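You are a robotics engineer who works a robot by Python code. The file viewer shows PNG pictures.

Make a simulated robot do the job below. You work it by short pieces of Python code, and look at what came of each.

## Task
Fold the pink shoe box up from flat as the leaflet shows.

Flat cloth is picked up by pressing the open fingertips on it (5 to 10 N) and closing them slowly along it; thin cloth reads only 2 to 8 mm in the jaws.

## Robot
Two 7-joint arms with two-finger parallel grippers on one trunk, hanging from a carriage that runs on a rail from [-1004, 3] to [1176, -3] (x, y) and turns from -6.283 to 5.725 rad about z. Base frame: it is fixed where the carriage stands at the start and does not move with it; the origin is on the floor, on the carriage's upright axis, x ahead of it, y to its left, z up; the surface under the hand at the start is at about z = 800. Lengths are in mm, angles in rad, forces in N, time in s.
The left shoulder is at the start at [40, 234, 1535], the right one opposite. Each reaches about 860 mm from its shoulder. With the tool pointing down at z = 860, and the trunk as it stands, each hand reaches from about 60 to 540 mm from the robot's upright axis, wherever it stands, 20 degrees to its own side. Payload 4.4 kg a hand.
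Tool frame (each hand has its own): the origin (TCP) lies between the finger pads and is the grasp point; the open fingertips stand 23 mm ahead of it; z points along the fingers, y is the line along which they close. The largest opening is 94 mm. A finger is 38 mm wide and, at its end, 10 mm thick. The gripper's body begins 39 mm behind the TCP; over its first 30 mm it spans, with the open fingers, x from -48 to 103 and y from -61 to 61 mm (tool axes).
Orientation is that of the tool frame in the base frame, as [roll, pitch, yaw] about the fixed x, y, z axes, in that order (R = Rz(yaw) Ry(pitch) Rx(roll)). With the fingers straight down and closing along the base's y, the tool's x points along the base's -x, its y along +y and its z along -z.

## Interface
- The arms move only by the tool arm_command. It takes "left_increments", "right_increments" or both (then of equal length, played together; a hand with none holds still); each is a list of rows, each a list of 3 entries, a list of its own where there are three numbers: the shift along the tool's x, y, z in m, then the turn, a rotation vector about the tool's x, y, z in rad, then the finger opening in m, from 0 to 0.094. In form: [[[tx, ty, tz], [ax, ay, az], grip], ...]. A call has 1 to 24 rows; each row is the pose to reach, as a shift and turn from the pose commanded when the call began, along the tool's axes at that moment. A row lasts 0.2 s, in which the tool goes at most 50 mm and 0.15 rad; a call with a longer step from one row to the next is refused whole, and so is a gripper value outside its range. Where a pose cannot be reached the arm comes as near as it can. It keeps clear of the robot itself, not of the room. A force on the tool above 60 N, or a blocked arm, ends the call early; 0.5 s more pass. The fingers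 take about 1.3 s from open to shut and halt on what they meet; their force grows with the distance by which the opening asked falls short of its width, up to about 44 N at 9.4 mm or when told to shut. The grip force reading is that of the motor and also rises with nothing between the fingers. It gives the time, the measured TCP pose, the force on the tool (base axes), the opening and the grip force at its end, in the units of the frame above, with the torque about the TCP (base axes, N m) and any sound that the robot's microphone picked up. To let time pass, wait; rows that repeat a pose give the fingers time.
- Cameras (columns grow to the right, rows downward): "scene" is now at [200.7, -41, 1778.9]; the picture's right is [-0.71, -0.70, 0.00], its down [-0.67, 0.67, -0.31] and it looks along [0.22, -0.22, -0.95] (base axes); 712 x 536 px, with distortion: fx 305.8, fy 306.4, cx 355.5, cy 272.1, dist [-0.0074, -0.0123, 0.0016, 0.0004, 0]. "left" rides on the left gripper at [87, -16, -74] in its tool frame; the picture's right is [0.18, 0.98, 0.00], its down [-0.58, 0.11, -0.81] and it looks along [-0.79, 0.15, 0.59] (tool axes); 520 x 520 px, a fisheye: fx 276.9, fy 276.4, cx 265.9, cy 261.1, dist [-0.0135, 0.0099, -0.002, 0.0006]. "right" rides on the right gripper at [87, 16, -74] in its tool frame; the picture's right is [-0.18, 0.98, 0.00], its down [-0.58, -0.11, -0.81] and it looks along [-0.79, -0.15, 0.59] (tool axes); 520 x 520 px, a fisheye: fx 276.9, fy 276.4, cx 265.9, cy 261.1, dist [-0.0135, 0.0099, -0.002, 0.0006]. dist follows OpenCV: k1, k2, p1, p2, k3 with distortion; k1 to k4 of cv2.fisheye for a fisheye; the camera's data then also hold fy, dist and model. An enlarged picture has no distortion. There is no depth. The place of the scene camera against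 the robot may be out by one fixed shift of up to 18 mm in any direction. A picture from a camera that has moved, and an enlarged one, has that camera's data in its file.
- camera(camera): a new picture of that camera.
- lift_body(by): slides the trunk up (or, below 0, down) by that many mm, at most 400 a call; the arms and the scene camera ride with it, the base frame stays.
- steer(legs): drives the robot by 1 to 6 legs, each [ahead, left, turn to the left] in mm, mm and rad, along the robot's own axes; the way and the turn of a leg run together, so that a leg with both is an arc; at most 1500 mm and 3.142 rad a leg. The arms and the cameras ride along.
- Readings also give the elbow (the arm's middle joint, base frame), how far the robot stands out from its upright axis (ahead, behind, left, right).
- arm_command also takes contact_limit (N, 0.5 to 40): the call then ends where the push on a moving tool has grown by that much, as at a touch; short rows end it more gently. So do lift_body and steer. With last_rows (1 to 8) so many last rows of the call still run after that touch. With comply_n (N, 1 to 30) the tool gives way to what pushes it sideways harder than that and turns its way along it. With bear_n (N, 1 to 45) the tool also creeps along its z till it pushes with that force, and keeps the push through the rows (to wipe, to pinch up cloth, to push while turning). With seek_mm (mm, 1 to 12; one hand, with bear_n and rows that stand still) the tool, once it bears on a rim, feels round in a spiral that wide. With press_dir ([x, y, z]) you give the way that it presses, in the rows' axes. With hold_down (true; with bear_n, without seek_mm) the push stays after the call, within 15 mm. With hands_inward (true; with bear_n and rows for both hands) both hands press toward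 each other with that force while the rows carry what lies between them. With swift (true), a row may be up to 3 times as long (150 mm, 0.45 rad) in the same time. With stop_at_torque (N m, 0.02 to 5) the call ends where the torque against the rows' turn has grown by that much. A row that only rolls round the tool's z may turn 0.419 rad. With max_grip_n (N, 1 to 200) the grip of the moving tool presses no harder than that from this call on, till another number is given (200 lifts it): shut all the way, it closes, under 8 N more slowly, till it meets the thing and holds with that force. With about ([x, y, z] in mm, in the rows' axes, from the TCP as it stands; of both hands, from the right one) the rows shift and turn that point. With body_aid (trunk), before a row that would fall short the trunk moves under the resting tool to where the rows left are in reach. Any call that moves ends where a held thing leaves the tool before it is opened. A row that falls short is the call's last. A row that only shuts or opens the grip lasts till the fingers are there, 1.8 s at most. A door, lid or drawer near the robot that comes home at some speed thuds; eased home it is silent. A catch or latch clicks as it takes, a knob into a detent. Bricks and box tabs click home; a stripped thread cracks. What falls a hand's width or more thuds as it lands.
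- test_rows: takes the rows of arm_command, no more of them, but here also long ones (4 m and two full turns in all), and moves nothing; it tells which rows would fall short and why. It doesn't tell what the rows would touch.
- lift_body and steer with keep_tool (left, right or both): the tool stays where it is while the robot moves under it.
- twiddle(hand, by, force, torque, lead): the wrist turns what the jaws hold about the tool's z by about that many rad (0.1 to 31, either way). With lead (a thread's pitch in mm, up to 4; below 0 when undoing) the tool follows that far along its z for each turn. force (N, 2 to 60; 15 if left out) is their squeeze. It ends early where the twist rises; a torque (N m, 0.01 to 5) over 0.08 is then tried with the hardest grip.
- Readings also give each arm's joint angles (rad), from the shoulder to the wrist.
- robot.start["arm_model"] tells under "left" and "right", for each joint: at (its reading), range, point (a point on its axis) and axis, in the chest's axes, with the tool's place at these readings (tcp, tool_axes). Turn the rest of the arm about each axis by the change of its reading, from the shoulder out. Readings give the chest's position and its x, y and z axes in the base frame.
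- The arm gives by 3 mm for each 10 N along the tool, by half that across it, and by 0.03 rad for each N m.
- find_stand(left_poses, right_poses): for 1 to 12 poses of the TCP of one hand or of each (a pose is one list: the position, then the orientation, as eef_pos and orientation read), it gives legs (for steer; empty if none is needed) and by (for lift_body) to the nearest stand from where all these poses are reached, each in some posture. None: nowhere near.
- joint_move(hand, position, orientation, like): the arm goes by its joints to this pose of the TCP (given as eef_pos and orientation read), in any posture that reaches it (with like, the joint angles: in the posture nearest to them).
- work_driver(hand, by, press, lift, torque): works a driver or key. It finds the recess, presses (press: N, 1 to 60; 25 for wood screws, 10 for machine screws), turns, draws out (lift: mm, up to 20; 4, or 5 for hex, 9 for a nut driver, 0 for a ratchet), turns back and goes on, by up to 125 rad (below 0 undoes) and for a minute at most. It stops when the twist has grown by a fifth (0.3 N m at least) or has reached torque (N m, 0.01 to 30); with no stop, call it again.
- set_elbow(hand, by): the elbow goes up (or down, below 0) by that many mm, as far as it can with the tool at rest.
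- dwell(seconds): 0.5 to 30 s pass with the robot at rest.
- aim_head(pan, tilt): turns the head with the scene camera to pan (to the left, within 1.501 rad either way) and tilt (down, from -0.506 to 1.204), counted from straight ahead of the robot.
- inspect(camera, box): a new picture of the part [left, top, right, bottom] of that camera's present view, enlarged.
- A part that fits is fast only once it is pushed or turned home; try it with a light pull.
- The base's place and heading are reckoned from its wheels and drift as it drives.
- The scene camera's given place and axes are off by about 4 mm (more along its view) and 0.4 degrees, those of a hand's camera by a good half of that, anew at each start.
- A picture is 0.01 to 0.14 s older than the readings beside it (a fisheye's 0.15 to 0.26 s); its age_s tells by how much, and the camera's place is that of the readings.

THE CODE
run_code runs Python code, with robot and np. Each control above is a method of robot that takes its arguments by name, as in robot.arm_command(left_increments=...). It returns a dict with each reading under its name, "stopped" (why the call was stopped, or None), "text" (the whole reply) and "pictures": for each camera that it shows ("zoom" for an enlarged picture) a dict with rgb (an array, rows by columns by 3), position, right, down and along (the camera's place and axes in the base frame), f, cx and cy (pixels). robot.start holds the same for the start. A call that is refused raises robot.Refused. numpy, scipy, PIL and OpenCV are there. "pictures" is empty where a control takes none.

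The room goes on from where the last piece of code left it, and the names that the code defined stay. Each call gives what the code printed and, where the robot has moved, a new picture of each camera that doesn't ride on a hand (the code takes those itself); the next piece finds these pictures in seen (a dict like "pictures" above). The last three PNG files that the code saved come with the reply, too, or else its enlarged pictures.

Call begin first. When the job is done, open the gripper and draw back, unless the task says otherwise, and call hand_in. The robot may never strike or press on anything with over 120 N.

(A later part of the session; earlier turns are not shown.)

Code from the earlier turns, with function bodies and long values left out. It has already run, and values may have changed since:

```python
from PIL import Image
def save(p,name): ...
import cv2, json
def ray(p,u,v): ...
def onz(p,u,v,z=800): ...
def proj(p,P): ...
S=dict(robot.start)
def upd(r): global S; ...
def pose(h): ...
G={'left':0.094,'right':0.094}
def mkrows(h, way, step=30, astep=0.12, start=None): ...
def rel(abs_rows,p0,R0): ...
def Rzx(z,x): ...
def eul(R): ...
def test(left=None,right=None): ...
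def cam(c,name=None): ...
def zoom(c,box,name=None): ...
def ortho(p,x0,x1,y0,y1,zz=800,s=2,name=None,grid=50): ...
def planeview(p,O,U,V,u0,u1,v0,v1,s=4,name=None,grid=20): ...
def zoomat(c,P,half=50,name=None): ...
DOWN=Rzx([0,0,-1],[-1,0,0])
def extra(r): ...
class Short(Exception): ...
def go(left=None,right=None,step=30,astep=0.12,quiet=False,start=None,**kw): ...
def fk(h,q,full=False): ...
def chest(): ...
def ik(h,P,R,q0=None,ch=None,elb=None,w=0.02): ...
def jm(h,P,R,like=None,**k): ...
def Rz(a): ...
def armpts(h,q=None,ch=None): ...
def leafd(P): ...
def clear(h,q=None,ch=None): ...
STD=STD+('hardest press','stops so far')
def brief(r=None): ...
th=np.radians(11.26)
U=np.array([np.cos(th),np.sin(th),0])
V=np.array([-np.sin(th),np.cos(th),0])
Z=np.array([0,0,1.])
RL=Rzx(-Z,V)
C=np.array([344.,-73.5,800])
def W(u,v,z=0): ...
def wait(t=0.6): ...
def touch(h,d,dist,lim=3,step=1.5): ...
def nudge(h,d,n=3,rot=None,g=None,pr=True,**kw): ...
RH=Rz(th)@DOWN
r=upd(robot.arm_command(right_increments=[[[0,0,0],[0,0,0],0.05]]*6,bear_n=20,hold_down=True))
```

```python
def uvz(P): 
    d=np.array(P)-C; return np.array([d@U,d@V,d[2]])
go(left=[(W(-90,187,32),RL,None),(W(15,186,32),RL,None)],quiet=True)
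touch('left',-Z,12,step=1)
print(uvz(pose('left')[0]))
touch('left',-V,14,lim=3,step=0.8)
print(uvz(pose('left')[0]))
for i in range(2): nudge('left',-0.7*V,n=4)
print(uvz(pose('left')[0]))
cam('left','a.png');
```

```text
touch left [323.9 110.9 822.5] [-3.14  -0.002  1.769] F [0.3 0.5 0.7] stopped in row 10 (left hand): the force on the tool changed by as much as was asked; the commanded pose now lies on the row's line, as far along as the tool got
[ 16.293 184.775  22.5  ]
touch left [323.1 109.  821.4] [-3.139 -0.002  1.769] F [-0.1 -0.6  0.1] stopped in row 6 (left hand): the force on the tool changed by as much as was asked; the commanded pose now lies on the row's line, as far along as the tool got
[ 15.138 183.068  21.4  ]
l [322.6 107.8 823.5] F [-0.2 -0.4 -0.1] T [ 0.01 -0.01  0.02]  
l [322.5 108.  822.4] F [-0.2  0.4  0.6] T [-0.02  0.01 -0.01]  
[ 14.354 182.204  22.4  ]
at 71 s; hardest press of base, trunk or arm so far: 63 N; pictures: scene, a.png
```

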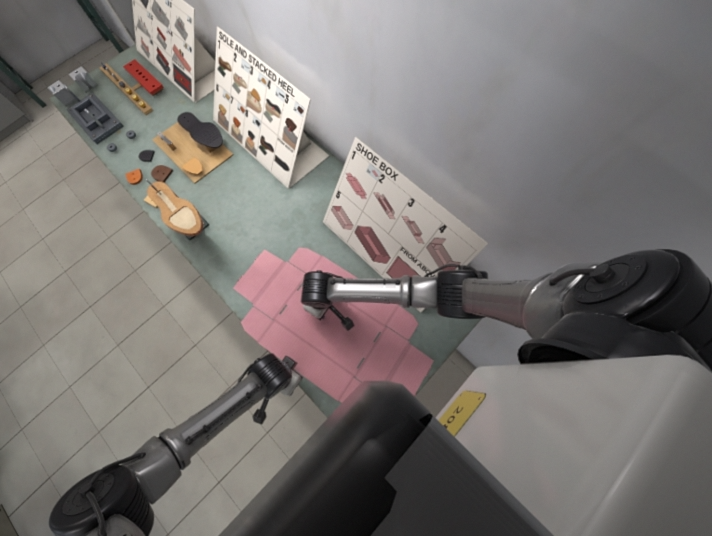

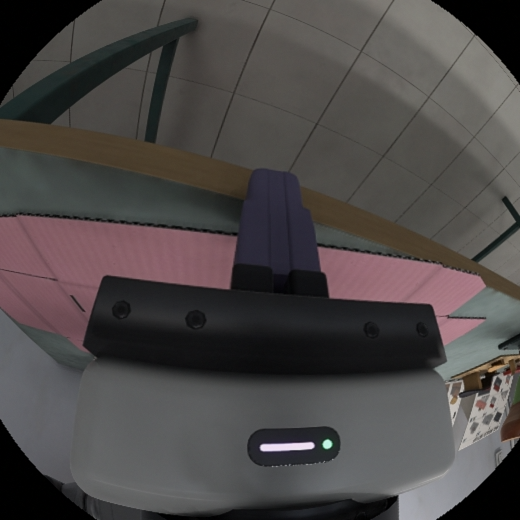

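```python
def mf(h,r=None):
    r=r or S
    return np.array(r.get(h+'_mean force') or r[h+'_ft_force'])
def nudge(h,d,n=4,rot=None,g=None,pr=True,**kw):
    p,R=pose(h)
    if g is not None: G[h]=g
    row=[list(map(float,R.T@np.array(d,float)/1000)),[0,0,0] if rot is None else list(map(float,R.T@np.array(rot,float))),G[h]]
    r=upd(robot.arm_command(**{h+'_increments':[row]*n},**kw))
    F=mf(h,r)
    if pr: print(h[0],'uvz',uvz(r[h+'_eef_pos']),'Fuvz',np.array([F@U,F@V,F[2]]),'T',np.array(r[h+'_ft_torque']),r['stopped'] or '',extra(r) or '')
    return r
STD=STD+()
for i in range(8):
    r=nudge('left',-1.0*V)
    if mf('left',r)@V>4: break
```

```text
l uvz [ 13.002 181.046  23.4  ] Fuvz [ 0.3    0.226 -0.1  ] T [0.01 0.02 0.01]  
l uvz [ 14.18  179.282  22.4  ] Fuvz [0.282 0.189 0.23 ] T [-0.04  0.03  0.01]  
l uvz [ 13.827 178.537  23.6  ] Fuvz [-0.09  -0.196  0.08 ] T [-0.01  0.01 -0.01]  
l uvz [ 13.827 178.537  23.6  ] Fuvz [ 0.24  -0.384  0.07 ] T [ 0.    0.   -0.03]  
l uvz [ 14.398 176.792  22.7  ] Fuvz [0.034 1.145 0.13 ] T [ 0.    0.03 -0.03]  
l uvz [ 14.398 176.792  22.7  ] Fuvz [-0.502  2.445  0.85 ] T [ 0.02  0.   -0.02]  
l uvz [ 14.378 176.694  22.7  ] Fuvz [0.299 3.703 0.25 ] T [ 0.05 -0.01  0.04]  
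l uvz [ 14.359 176.596  22.8  ] Fuvz [0.766 5.537 1.23 ] T [0.08 0.   0.  ]
at 78 s; hardest press of base, trunk or arm so far: 63 N; pictures: scene
```

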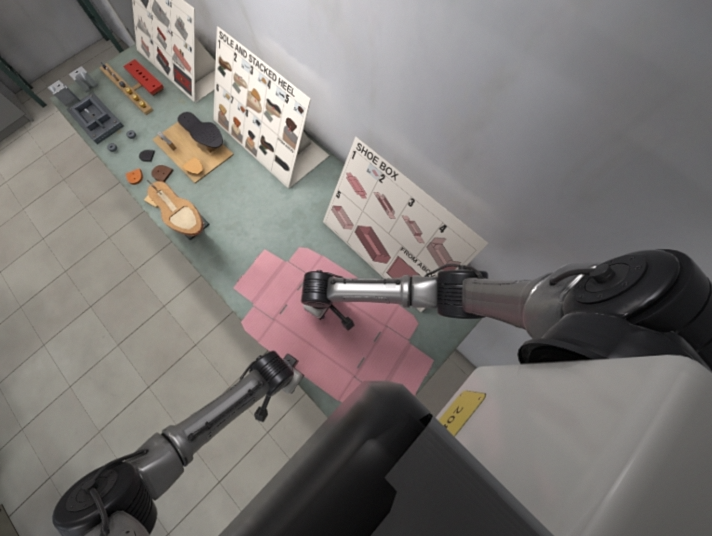

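```python
def rows(h,ds,rots=None,pr=True,hold=2,**kw):
    p,R=pose(h)
    rr=[[list(map(float,R.T@np.array(d,float)/1000)),[0,0,0] if rots is None else list(map(float,R.T@np.array(rots[i],float))),G[h]] for i,d in enumerate(ds)]
    rr+= [rr[-1]]*hold
    r=upd(robot.arm_command(**{h+'_increments':rr},**kw))
    F=mf(h,r)
    if pr: print(h[0],'uvz',uvz(r[h+'_eef_pos']),'Fuvz',np.array([F@U,F@V,F[2]]),'T',np.array(r[h+'_ft_torque']),r['stopped'] or '',extra(r) or '')
    return r
def arc(a0,a1,out,Rr=75,n=None):
    n=n or max(1,int(abs(a1-a0)/4))
    f=lambda a: Rr*(np.cos(np.radians(a))*out+np.sin(np.radians(a))*Z)
    return [f(a)-f(a0) for a in np.linspace(a0,a1,n+1)[1:]]
nudge('left',-1.5*V)
rows('left',arc(0,15,V),hold=3)
cam('left','a.png');
```

```text
l uvz [ 14.339 176.497  22.8  ] Fuvz [-0.273  7.182  2.29 ] T [0.12 0.02 0.  ]  
l uvz [ 14.266 170.496  42.2  ] Fuvz [0.033 0.065 0.13 ] T [ 0.03 -0.02 -0.02]
at 80 s; hardest press of base, trunk or arm so far: 63 N; pictures: scene, a.png
```

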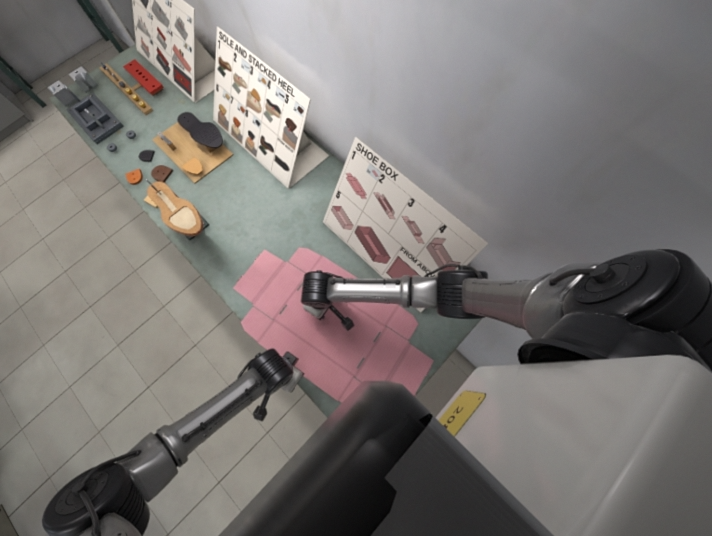

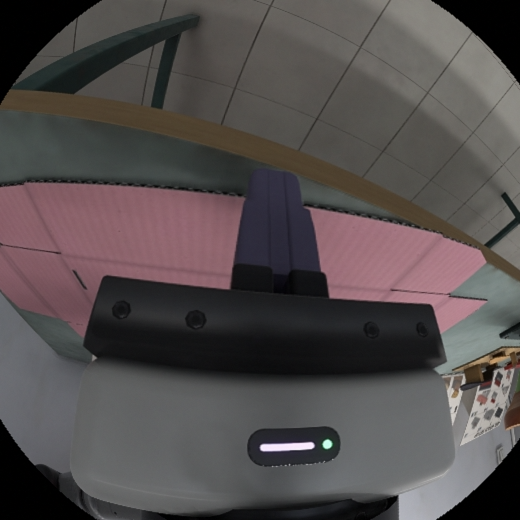

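```python
go(left=([300,230,950],RL,None),quiet=True)
go(right=[(pose('right')[0]+[0,0,15],RH,None),(W(20,0,38),RH,0.09),(W(20,0,36),RH,0.09),(W(20,0,36),RH,0.09),(W(20,0,36),RH,0.09)],quiet=True)
touch('right',-Z,15)
r=upd(robot.arm_command(right_increments=[[[0,0,0],[0,0,0],0.09]]*4,bear_n=8));brief(r)
p,R=pose('right')
go(right=(p+[-50,20,0],DOWN,None),step=6,astep=0.03,bear_n=8)
sc=zoom('scene',[200,220,480,440])
ortho(sc,0,720,-340,160,name='a.png',zz=803);
```

```text
touch right [363.6 -68.8 826.2] [-3.141  0.001 -2.941] F [-0.4 -0.1 -0.1] stopped in row 5 (right hand): the force on the tool changed by as much as was asked; the commanded pose now lies on the row's line, as far along as the tool got
l [299.9 230.6 949.1] [-3.141  0.003  1.764] F [-0.5  0.5  0.1] w 0.0 34.2 el [ 272.  495. 1298.]
r [363.6 -68.8 826.1] [-3.141  0.001 -2.941] F [-3.9 -0.5  8.6] w 89.4 0.1 el [ 130. -282. 1076.]
  stopped None t 85.8 []
  clr {'leaf': 72, 'wall': 147}
l [300.8 229.4 949. ] [3.14  0.003 1.764] F [ 0.2 -1.2 -0.1] w 0.0 33.9 el [ 272.  495. 1298.]
r [315.8 -48.5 824.8] [-3.141  0.002  3.138] F [ 3.3 -2.4  8.5] w 89.4 0.0 el [  86. -273. 1069.]
  stopped None t 88.1 []
  clr {'leaf': 94, 'wall': 158}
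at 88 s; hardest press of base, trunk or arm so far: 63 N; pictures: scene, a.png
```

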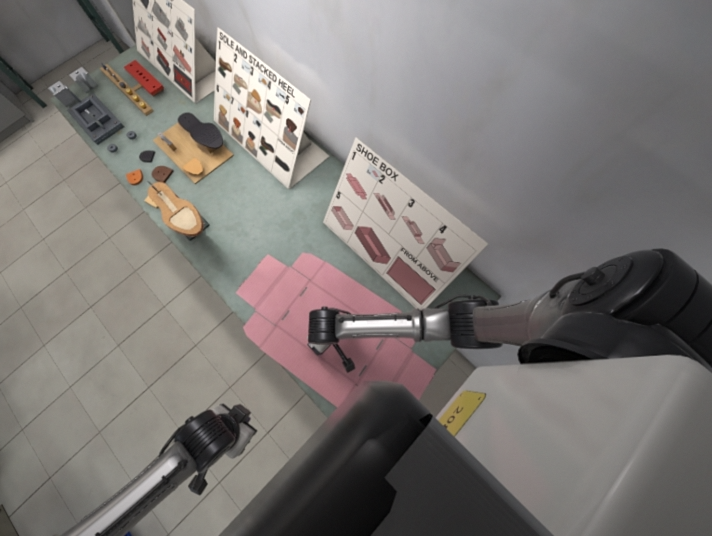

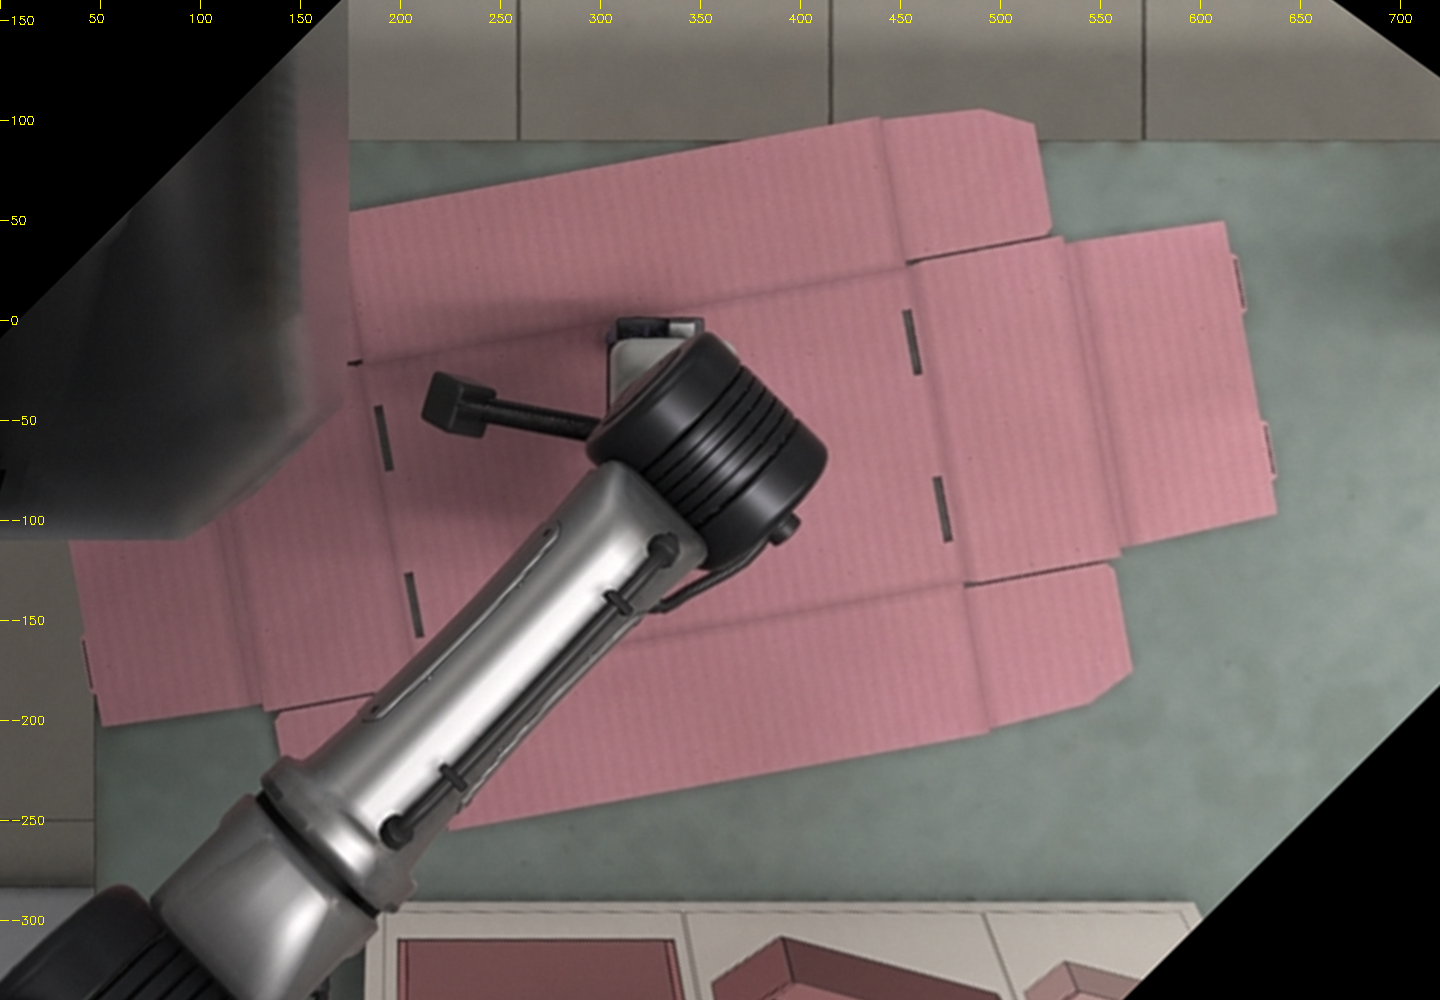

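```python
SOFF=np.array([-5,11.5,0])
_cam=cam;_zoom=zoom
def cam(c,name=None):
    p=dict(_cam(c,name))
    if c=='scene': p['position']=np.array(p['position'])+SOFF
    return p
def zoom(c,box,name=None):
    p=dict(_zoom(c,box,name))
    if c=='scene': p['position']=np.array(p['position'])+SOFF
    return p
def setbox(x,y,deg):
    global C,U,V,th
    th=np.radians(deg);C=np.array([x,y,800.]);U=np.array([np.cos(th),np.sin(th),0]);V=np.array([-np.sin(th),np.cos(th),0])
setbox(326.6,-65.4,10.24)
A_,B_,HW,EAR,HE,SP,FL=141.5,82,75.5,73,77.5,8,73
ANG=dict(wL=0,wR=0,eLF=0,eLN=0,eRF=0,eRN=0,F=0,N=0,sF=0,sN=0,fF=0,fN=0)  # L:+v R:-v F:+u N:-u
def model(A=None):
    A={**ANG,**(A or {})};r=np.radians;P={}
    z0=1.5
    P['base']=[W(a*A_,b*B_,z0) for a,b in((1,1),(-1,1),(-1,-1),(1,-1))]
    for s,n in((1,'L'),(-1,'R')):
        a=r(A['w'+n]);d=s*V*np.cos(a)+Z*np.sin(a);nn=-s*V*np.sin(a)+Z*np.cos(a)
        P['w'+n]=[W(-139.5,s*B_,z0),W(139.5,s*B_,z0),W(139.5,s*B_,z0)+HW*d,W(-139.5,s*B_,z0)+HW*d]
        for t,m in((1,'F'),(-1,'N')):
            b=r(A['e'+n+m]);e=t*U*np.cos(b)+nn*np.sin(b);o=W(t*139.5,s*B_,z0)
            P['e'+n+m]=[o+2*d,o+2*d+70*e,o+5*d+EAR*e,o+57*d+EAR*e,o+70*d+50*e,o+74*d]
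    for t,m in((1,'F'),(-1,'N')):
        a=r(A[m]);o=W(t*A_,0,z0);dd=lambda a:t*U*np.cos(a)+Z*np.sin(a)
        o1=o+HE*dd(a);a+=r(A['s'+m]);o2=o1+SP*dd(a);a+=r(A['f'+m]);o3=o2+FL*dd(a)
        P[m]=[o+82*V,o1+82*V,o1-82*V,o-82*V]
        P['f'+m]=[o2+79*V,o3+75*V,o3-75*V,o2-79*V]
        for s in(1,-1): P['slot'+m+str(s)]=[W(t*135+a_*2.2,s*42.5+b_*16.5,3) for a_,b_ in((1,1),(-1,1),(-1,-1),(1,-1))]
    return P
def overlay(p,name,A=None,s=2,only=None):
    im=cv2.resize(p['rgb'],None,fx=s,fy=s,interpolation=cv2.INTER_CUBIC);ov=im.copy()
    for k,poly in model(A).items():
        if only and k not in only: continue
        pts=np.concatenate([np.linspace(poly[i],poly[(i+1)%len(poly)],12) for i in range(len(poly))])
        ok=(pts-np.array(p['position']))@np.array(p['along'])>5
        uv=(proj(p,pts)+0.5)*s-0.5
        for i in range(len(uv)-1):
            if ok[i] and ok[i+1] and abs(uv[i:i+2]).max()<5000: cv2.line(ov,tuple(np.round(uv[i]*8).astype(int)),tuple(np.round(uv[i+1]*8).astype(int)),(0,255,255),1,cv2.LINE_AA,3)
    Image.fromarray(cv2.addWeighted(im,0.4,ov,0.6,0)).save(name)
RH=Rz(th)@DOWN
def hold(h,P,R,g,f=22):
    p,R0=pose(h)
    up=max(p[2],P[2]+14)
    go(**{h:[(np.r_[p[:2],up],R0,None),(np.r_[P[:2],up],R,g),(P+[0,0,8],R,g),(P+[0,0,8],R,g),(P+[0,0,8],R,g),(P+[0,0,8],R,g)]},quiet=True)
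    go(**{h:(P+[0,0,-5],R,g)},step=2,contact_limit=4,quiet=True)
    r=upd(robot.arm_command(**{h+'_increments':[[[0,0,0],[0,0,0],g]]*6},bear_n=f,hold_down=True));brief(r)
hold('right',W(75,-25,26),RH,0.05)
def tilt(out,phi,camout=True):
    # fingers point down and inward (against out) by phi
    z=-out*np.sin(np.radians(phi))-Z*np.cos(np.radians(phi))
    x=out*np.cos(np.radians(phi))-Z*np.sin(np.radians(phi))
    return Rzx(z,x if camout else -x)
def tcpK(K,R,k=(-19,0,23)): return np.array(K)-R@np.array(k,float)
R45=tilt(V,45)
P=tcpK(W(120,185,10),R45)
print(test(left=[(P+[0,0,50],R45,None),(P,R45,None),(P+[0,0,-25],R45,None)]))
go(left=[(P+[0,0,50],R45,None),(P,R45,None)])
pl=cam('left');overlay(pl,'a.png')
sc=zoom('scene',[200,220,480,440]);overlay(sc,'b.png')
```

```text
l [300.1 230.4 948.7] [3.14  0.005 1.764] F [-1.   0.9  1.4] w 0.0 34.1 el [ 272.  495. 1298.]
r [403.  -77.  825.5] [-3.141  0.001 -2.961] F [-6.3 -3.  22.2] w 50.1 0.4 el [ 156. -270. 1079.]
  stopped None t 92.8 []
  clr {'leaf': 78, 'wall': 158}
every row is in reach
l [406.  167.9 815.1] [-3.14   0.781  1.747] F [-0.5 -0.4  0.2] w 0.0 34.1 el [ 317.  388. 1235.]
r [403.1 -77.  825.5] [-3.141  0.001 -2.961] F [-7.2 -4.3 21.7] w 50.1 0.1 el [ 156. -268. 1081.]
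  stopped None t 95.8 []
  clr {'leaf': 80, 'wall': 159}
at 96 s; hardest press of base, trunk or arm so far: 63 N; pictures: scene, a.png, b.png
```

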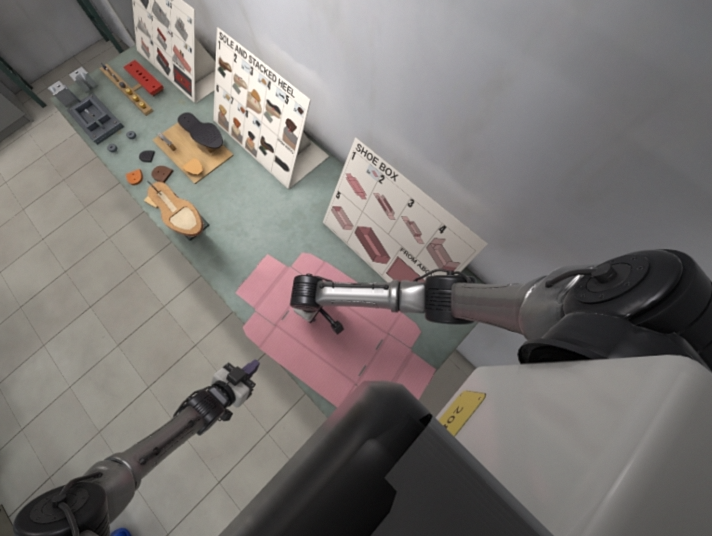

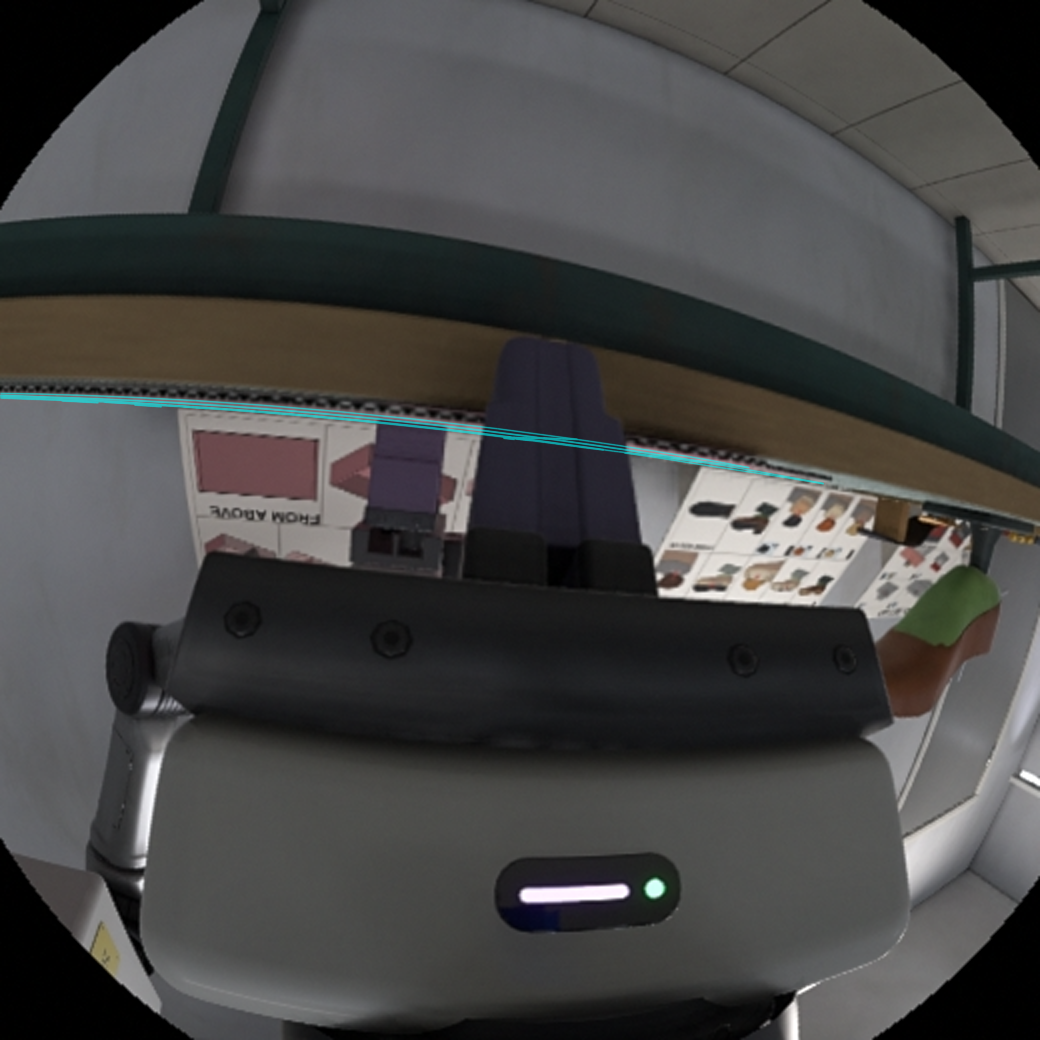

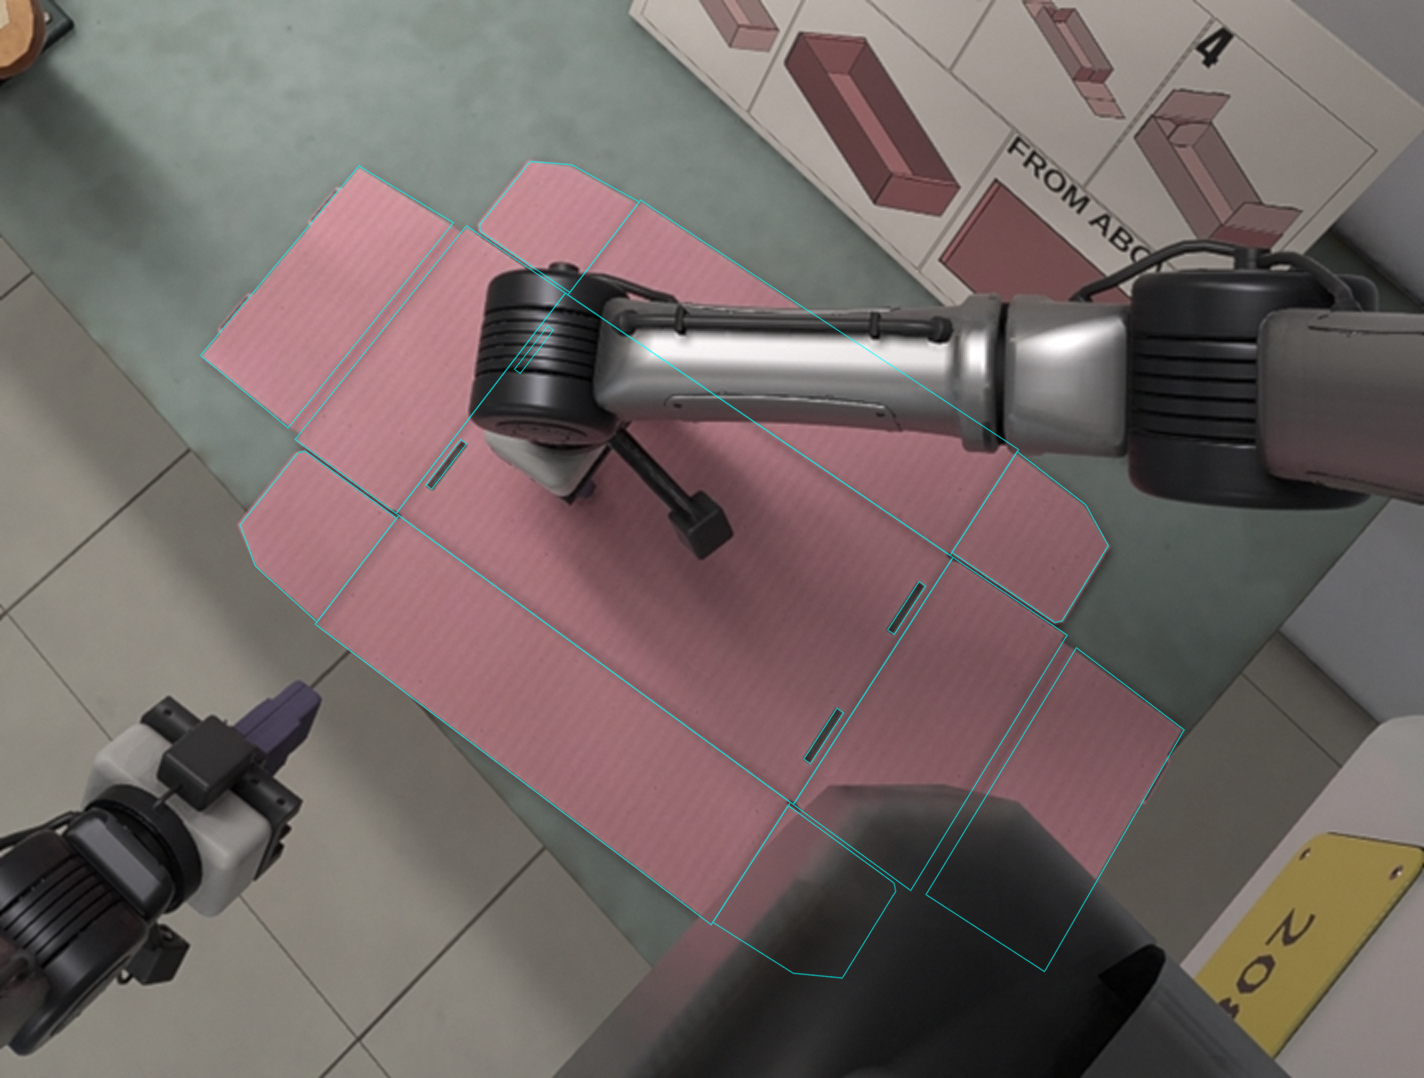

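```python
def Kof(h,k=(-19,0,23)):
    p,R=pose(h);return p+R@np.array(k,float)
go(left=[(tcpK(W(127,180,-14),R45),R45,None),(tcpK(W(127,160,-14),R45),R45,None)],step=10,quiet=True)
touch('left',-V,20,lim=3,step=1)
print('K',Kof('left'),uvz(Kof('left')))
nudge('left',1.5*V)
rows('left',[Z*i*3 for i in range(1,9)],hold=3)
print('K',Kof('left'),uvz(Kof('left')))
pl=cam('left');overlay(pl,'a.png')
```

```text
touch left [419.5 133.9 788.2] [-3.141  0.784  1.756] F [-0.5  2.9 -0.7] stopped in row 13 (left hand): the force on the tool changed by as much as was asked; the commanded pose now lies on the row's line, as far along as the tool got
K [424.955 104.711 785.33 ] [127.029 149.917 -14.67 ]
l uvz [127.993 181.436 -12.9  ] Fuvz [ 0.542  0.471 -0.08 ] T [ 0.03 -0.01 -0.03]  
l uvz [126.525 182.311  11.8  ] Fuvz [-0.622  1.901 -2.46 ] T [ 0.05 -0.01 -0.03]  
K [424.175 107.312 808.96 ] [126.725 152.615   8.96 ]
at 104 s; hardest press of base, trunk or arm so far: 63 N; pictures: scene, a.png
```

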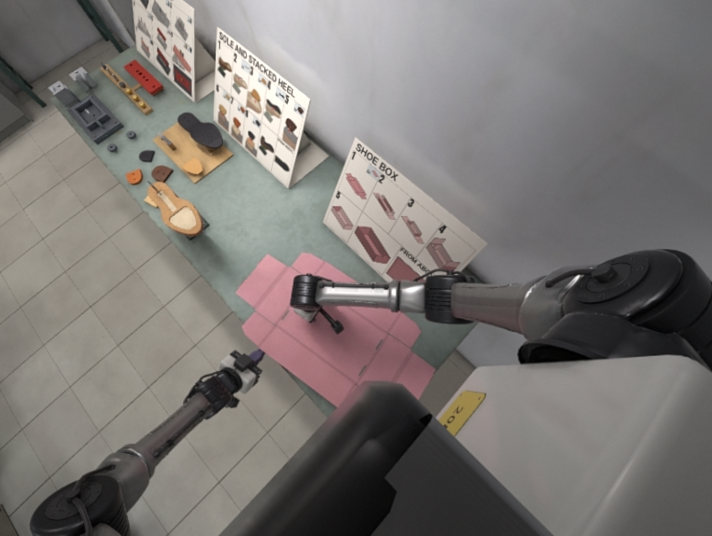

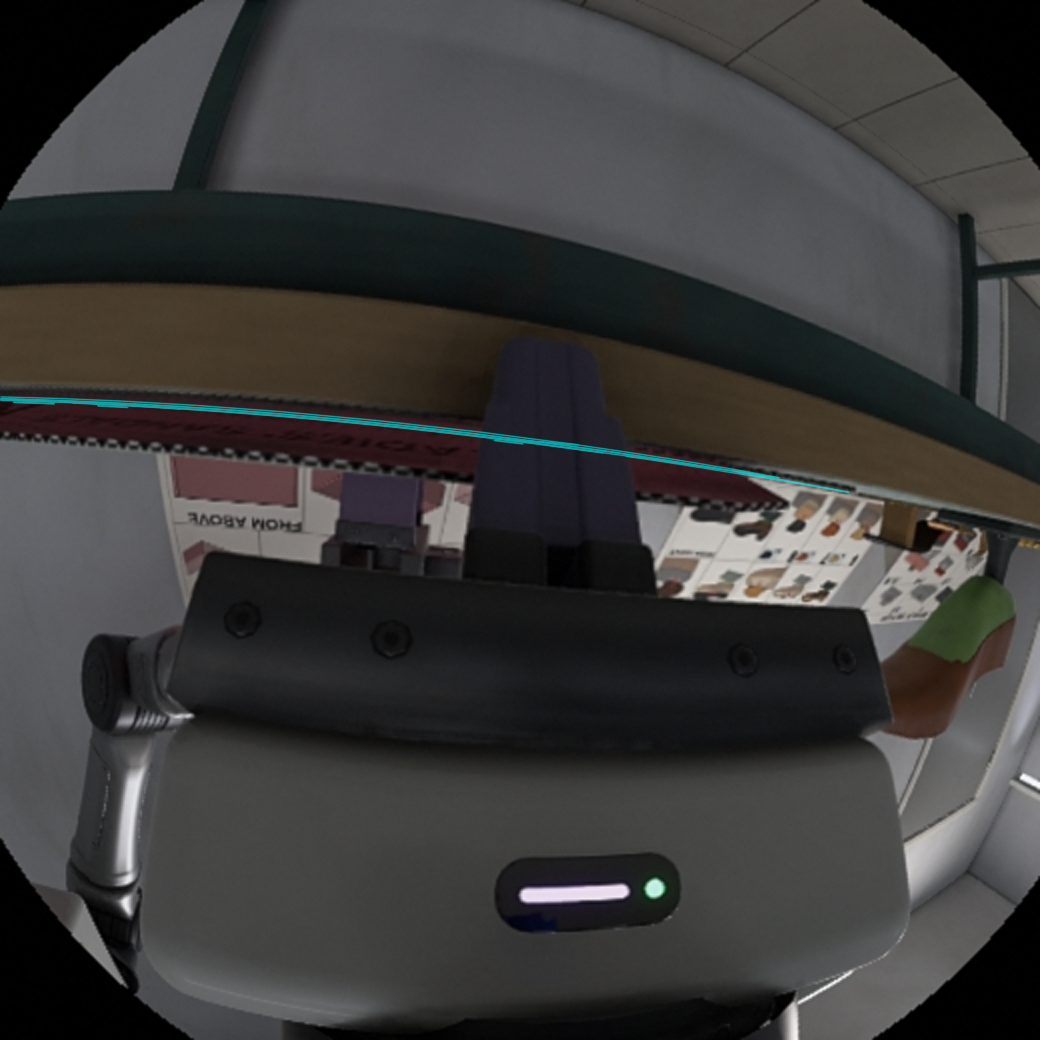

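```python
def Kpath(h,Ks,R,k=(-19,0,23),step=6,hold=3,**kw):
    way=[(tcpK(K,R,k),R,None) for K in Ks];way+= [way[-1]]*hold
    r=go(**{h:way},step=step,quiet=True,**kw)
    F=mf(h,r);print(h[0],'K',uvz(Kof(h,k)),'Fuvz',np.array([F@U,F@V,F[2]]),r['stopped'] or '',extra(r) or '')
    return r
def wallpt(s,u,a,r): return W(u,s*(B_+r*np.cos(np.radians(a))),1.5+r*np.sin(np.radians(a)))
Kpath('left',[W(127,148,15),W(127,140,27)],R45)
for a in (40,55,70,85): Kpath('left',[wallpt(1,127,a-7,62),wallpt(1,127,a,62)],R45)
print(mf('right'))
sc=zoom('scene',[200,220,480,440]);overlay(sc,'b.png',dict(wL=88))
pr=cam('right');overlay(pr,'a.png',dict(wL=88))
```

```text
l K [127.617 143.358  25.86 ] Fuvz [-0.048  7.833 -2.4  ]  
l K [126.393 125.886  41.679] Fuvz [-0.445  3.332 -2.63 ]  
l K [128.327 117.4    51.423] Fuvz [-0.001  4.268 -2.87 ]  
l K [127.985 104.347  60.219] Fuvz [ 0.082  4.446 -1.66 ]  
l K [126.125  86.948  66.219] Fuvz [ 0.241  4.204 -0.55 ]  
[-4.05 -3.26 21.4 ]
at 112 s; hardest press of base, trunk or arm so far: 63 N; pictures: scene, b.png, a.png
```

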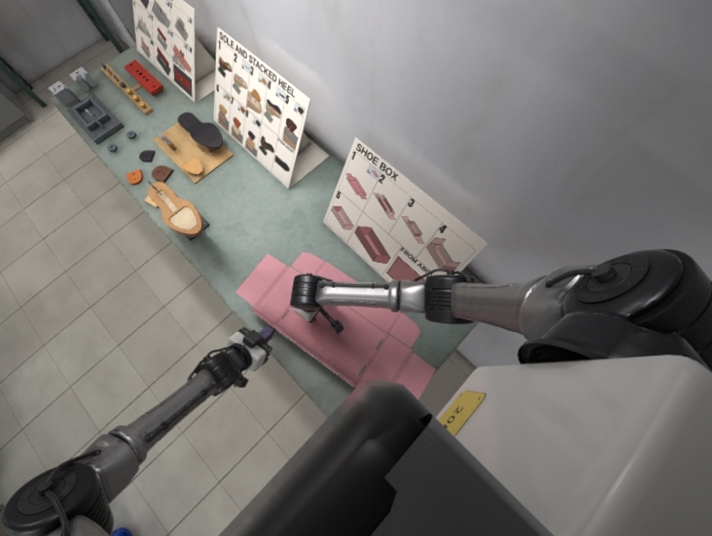

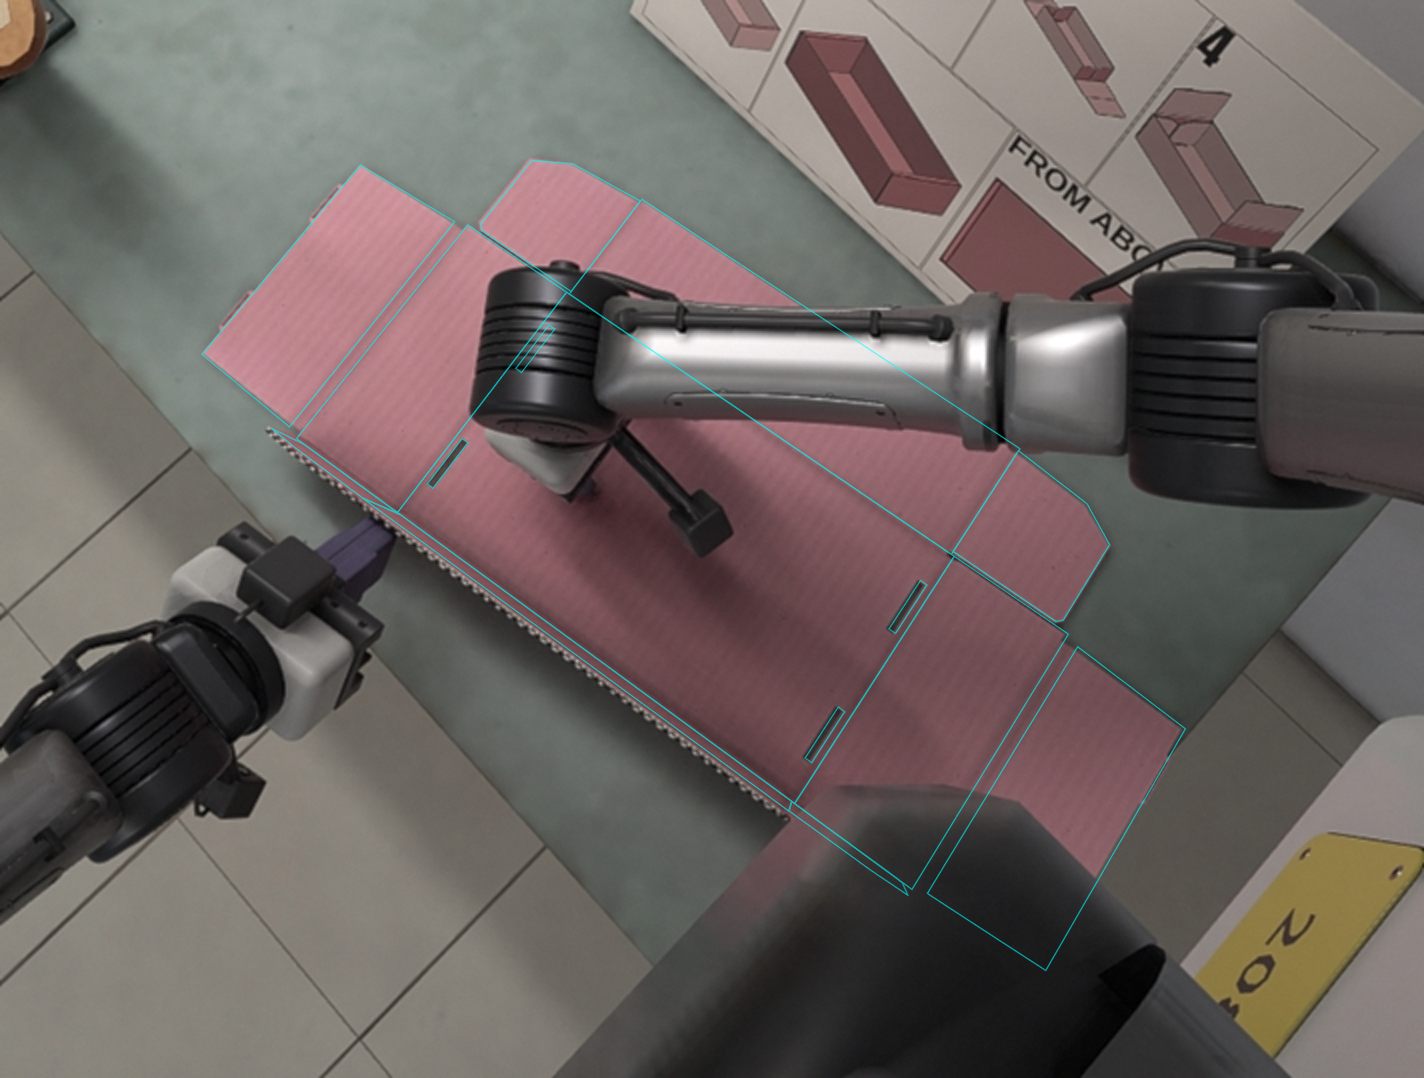

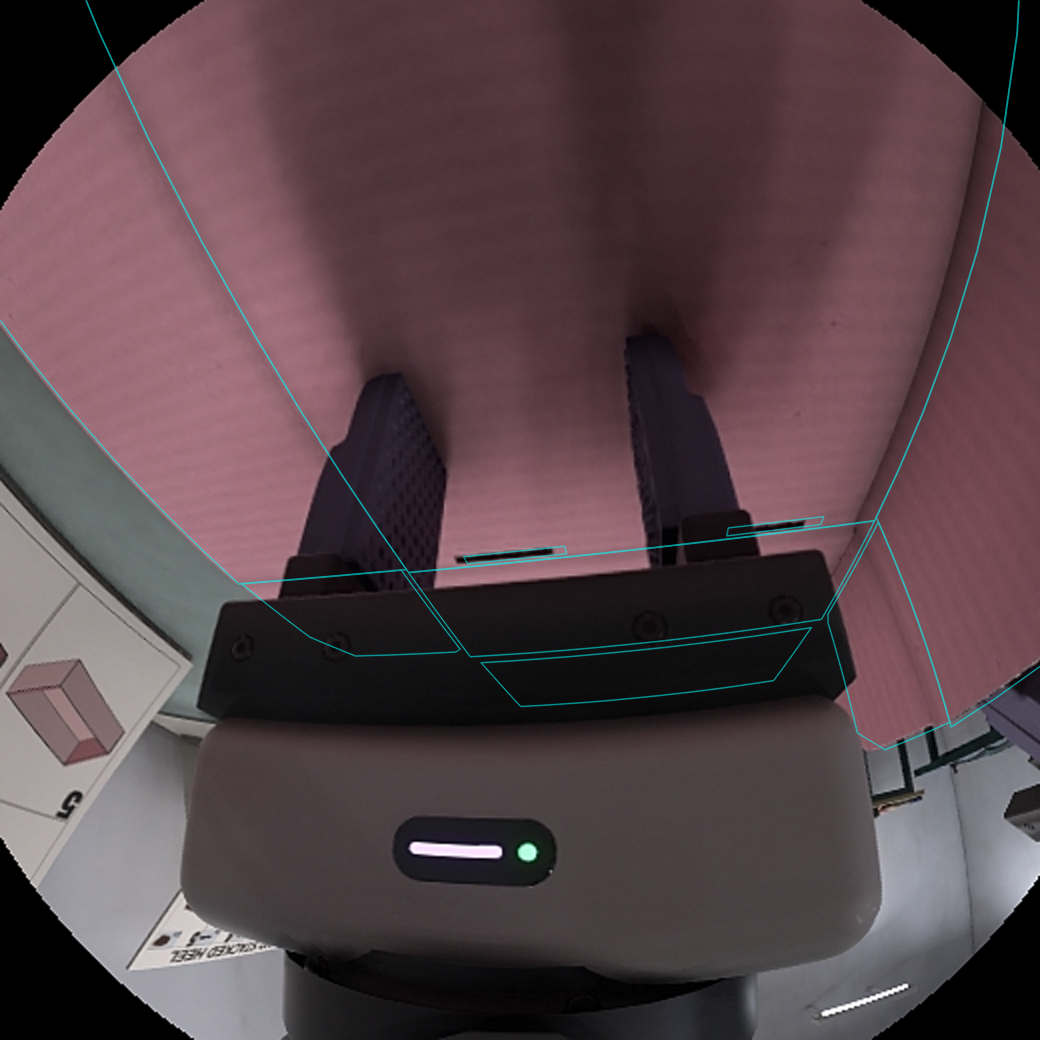

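```python
Kpath('left',[wallpt(1,125,a,60) for a in (92,99,105)],R45)
for a in (98,91,84,77,70,63,56): Kpath('left',[wallpt(1,125,a,60)],R45)
sc=zoom('scene',[200,220,480,440]);overlay(sc,'b.png',dict(wL=75))
```

```text
l K [127.008  65.943  60.468] Fuvz [-0.001  3.933  1.76 ]  
l K [123.099  72.918  60.638] Fuvz [1.314 2.72  0.62 ]  
l K [124.778  82.495  60.111] Fuvz [-0.058  1.535  0.19 ]  
l K [123.878  86.569  59.041] Fuvz [-0.126  2.004 -0.21 ]  
l K [125.904  95.918  60.13 ] Fuvz [ 0.012  0.852 -0.04 ]  
l K [124.108 102.848  55.53 ] Fuvz [ 0.062 -0.052  0.16 ]  
l K [124.381 107.656  57.468] Fuvz [0.031 0.116 0.27 ]  
l K [126.119 116.103  52.56 ] Fuvz [ 0.235  0.12  -0.17 ]
at 122 s; hardest press of base, trunk or arm so far: 63 N; pictures: scene, b.png
```

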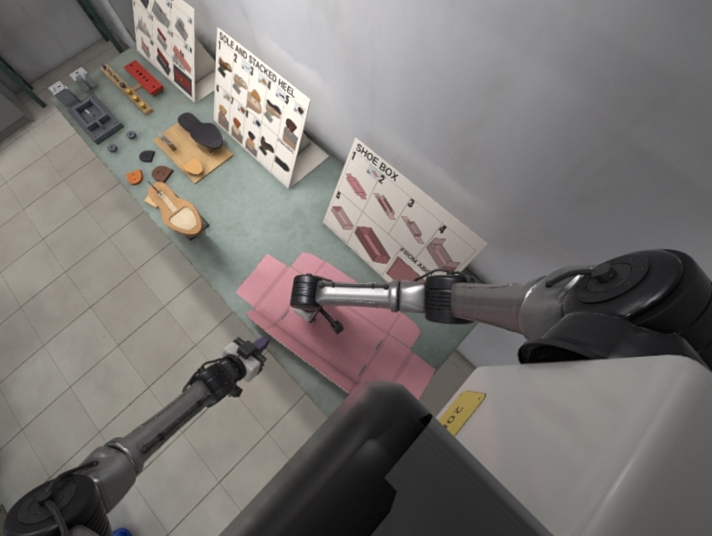

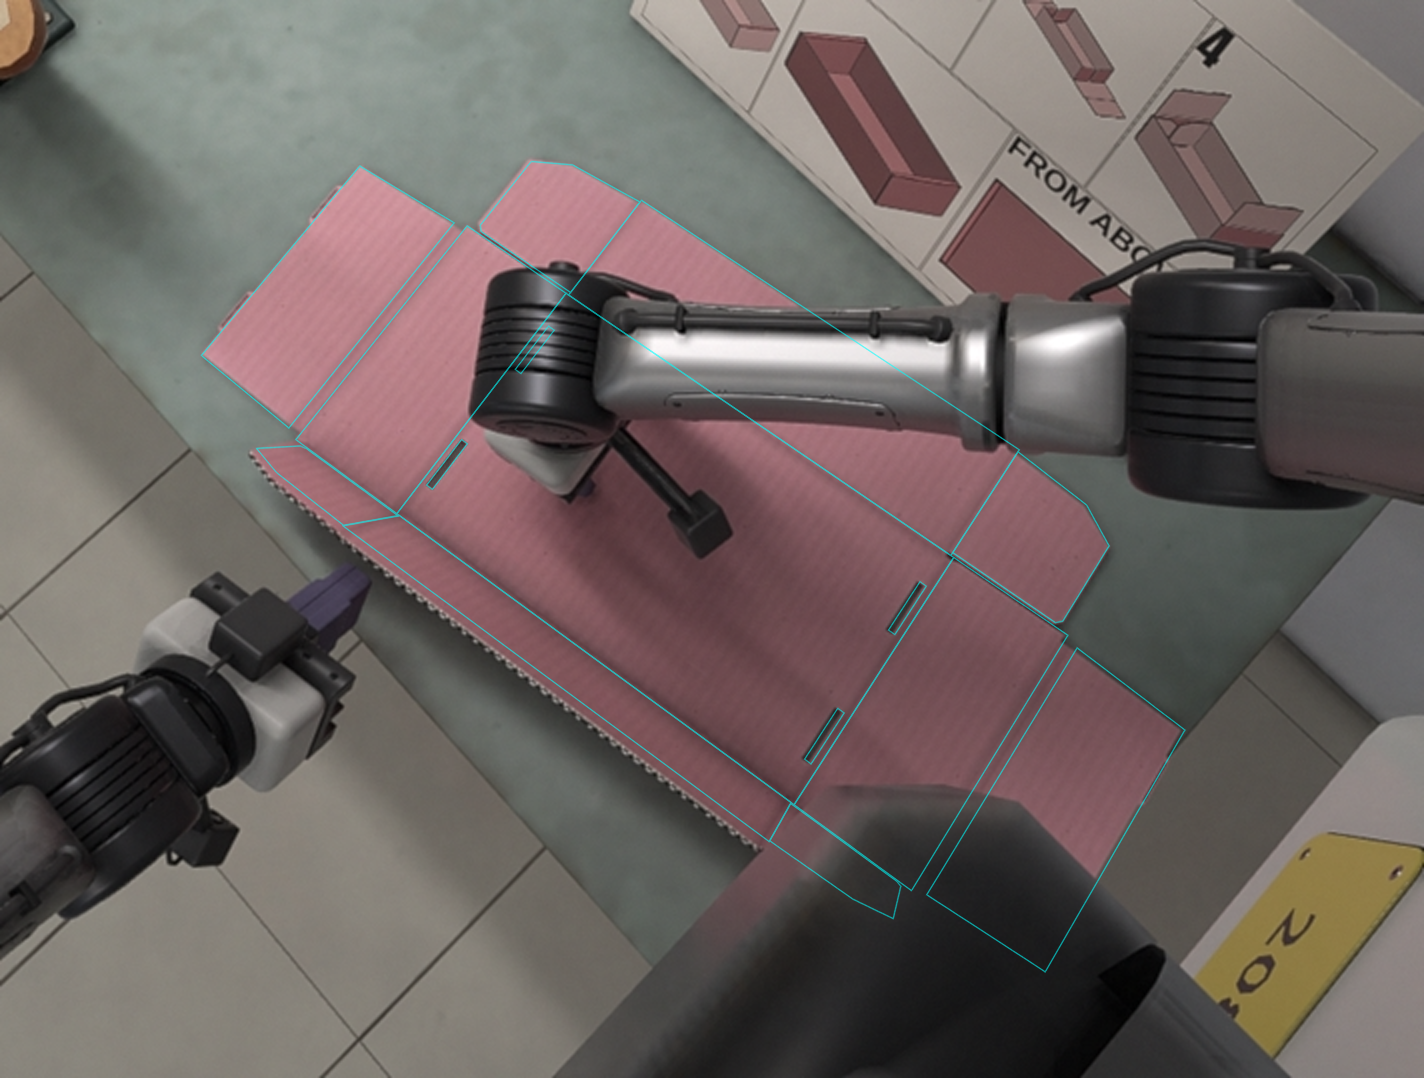

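```python
Kpath('left',[wallpt(1,122,a,60) for a in (70,80,90,100,110,117,123)],R45)
Kpath('left',[wallpt(1,122,a,60) for a in (110,100,90,80,70)],R45)
sc=zoom('scene',[200,220,480,440]);overlay(sc,'b.png',dict(wL=90))
```

```text
l K [122.762  50.478  52.542] Fuvz [-0.551  4.489  2.47 ]  
l K [121.231 100.925  56.189] Fuvz [-0.092 -0.227  0.15 ]
at 129 s; hardest press of base, trunk or arm so far: 63 N; pictures: scene, b.png
```

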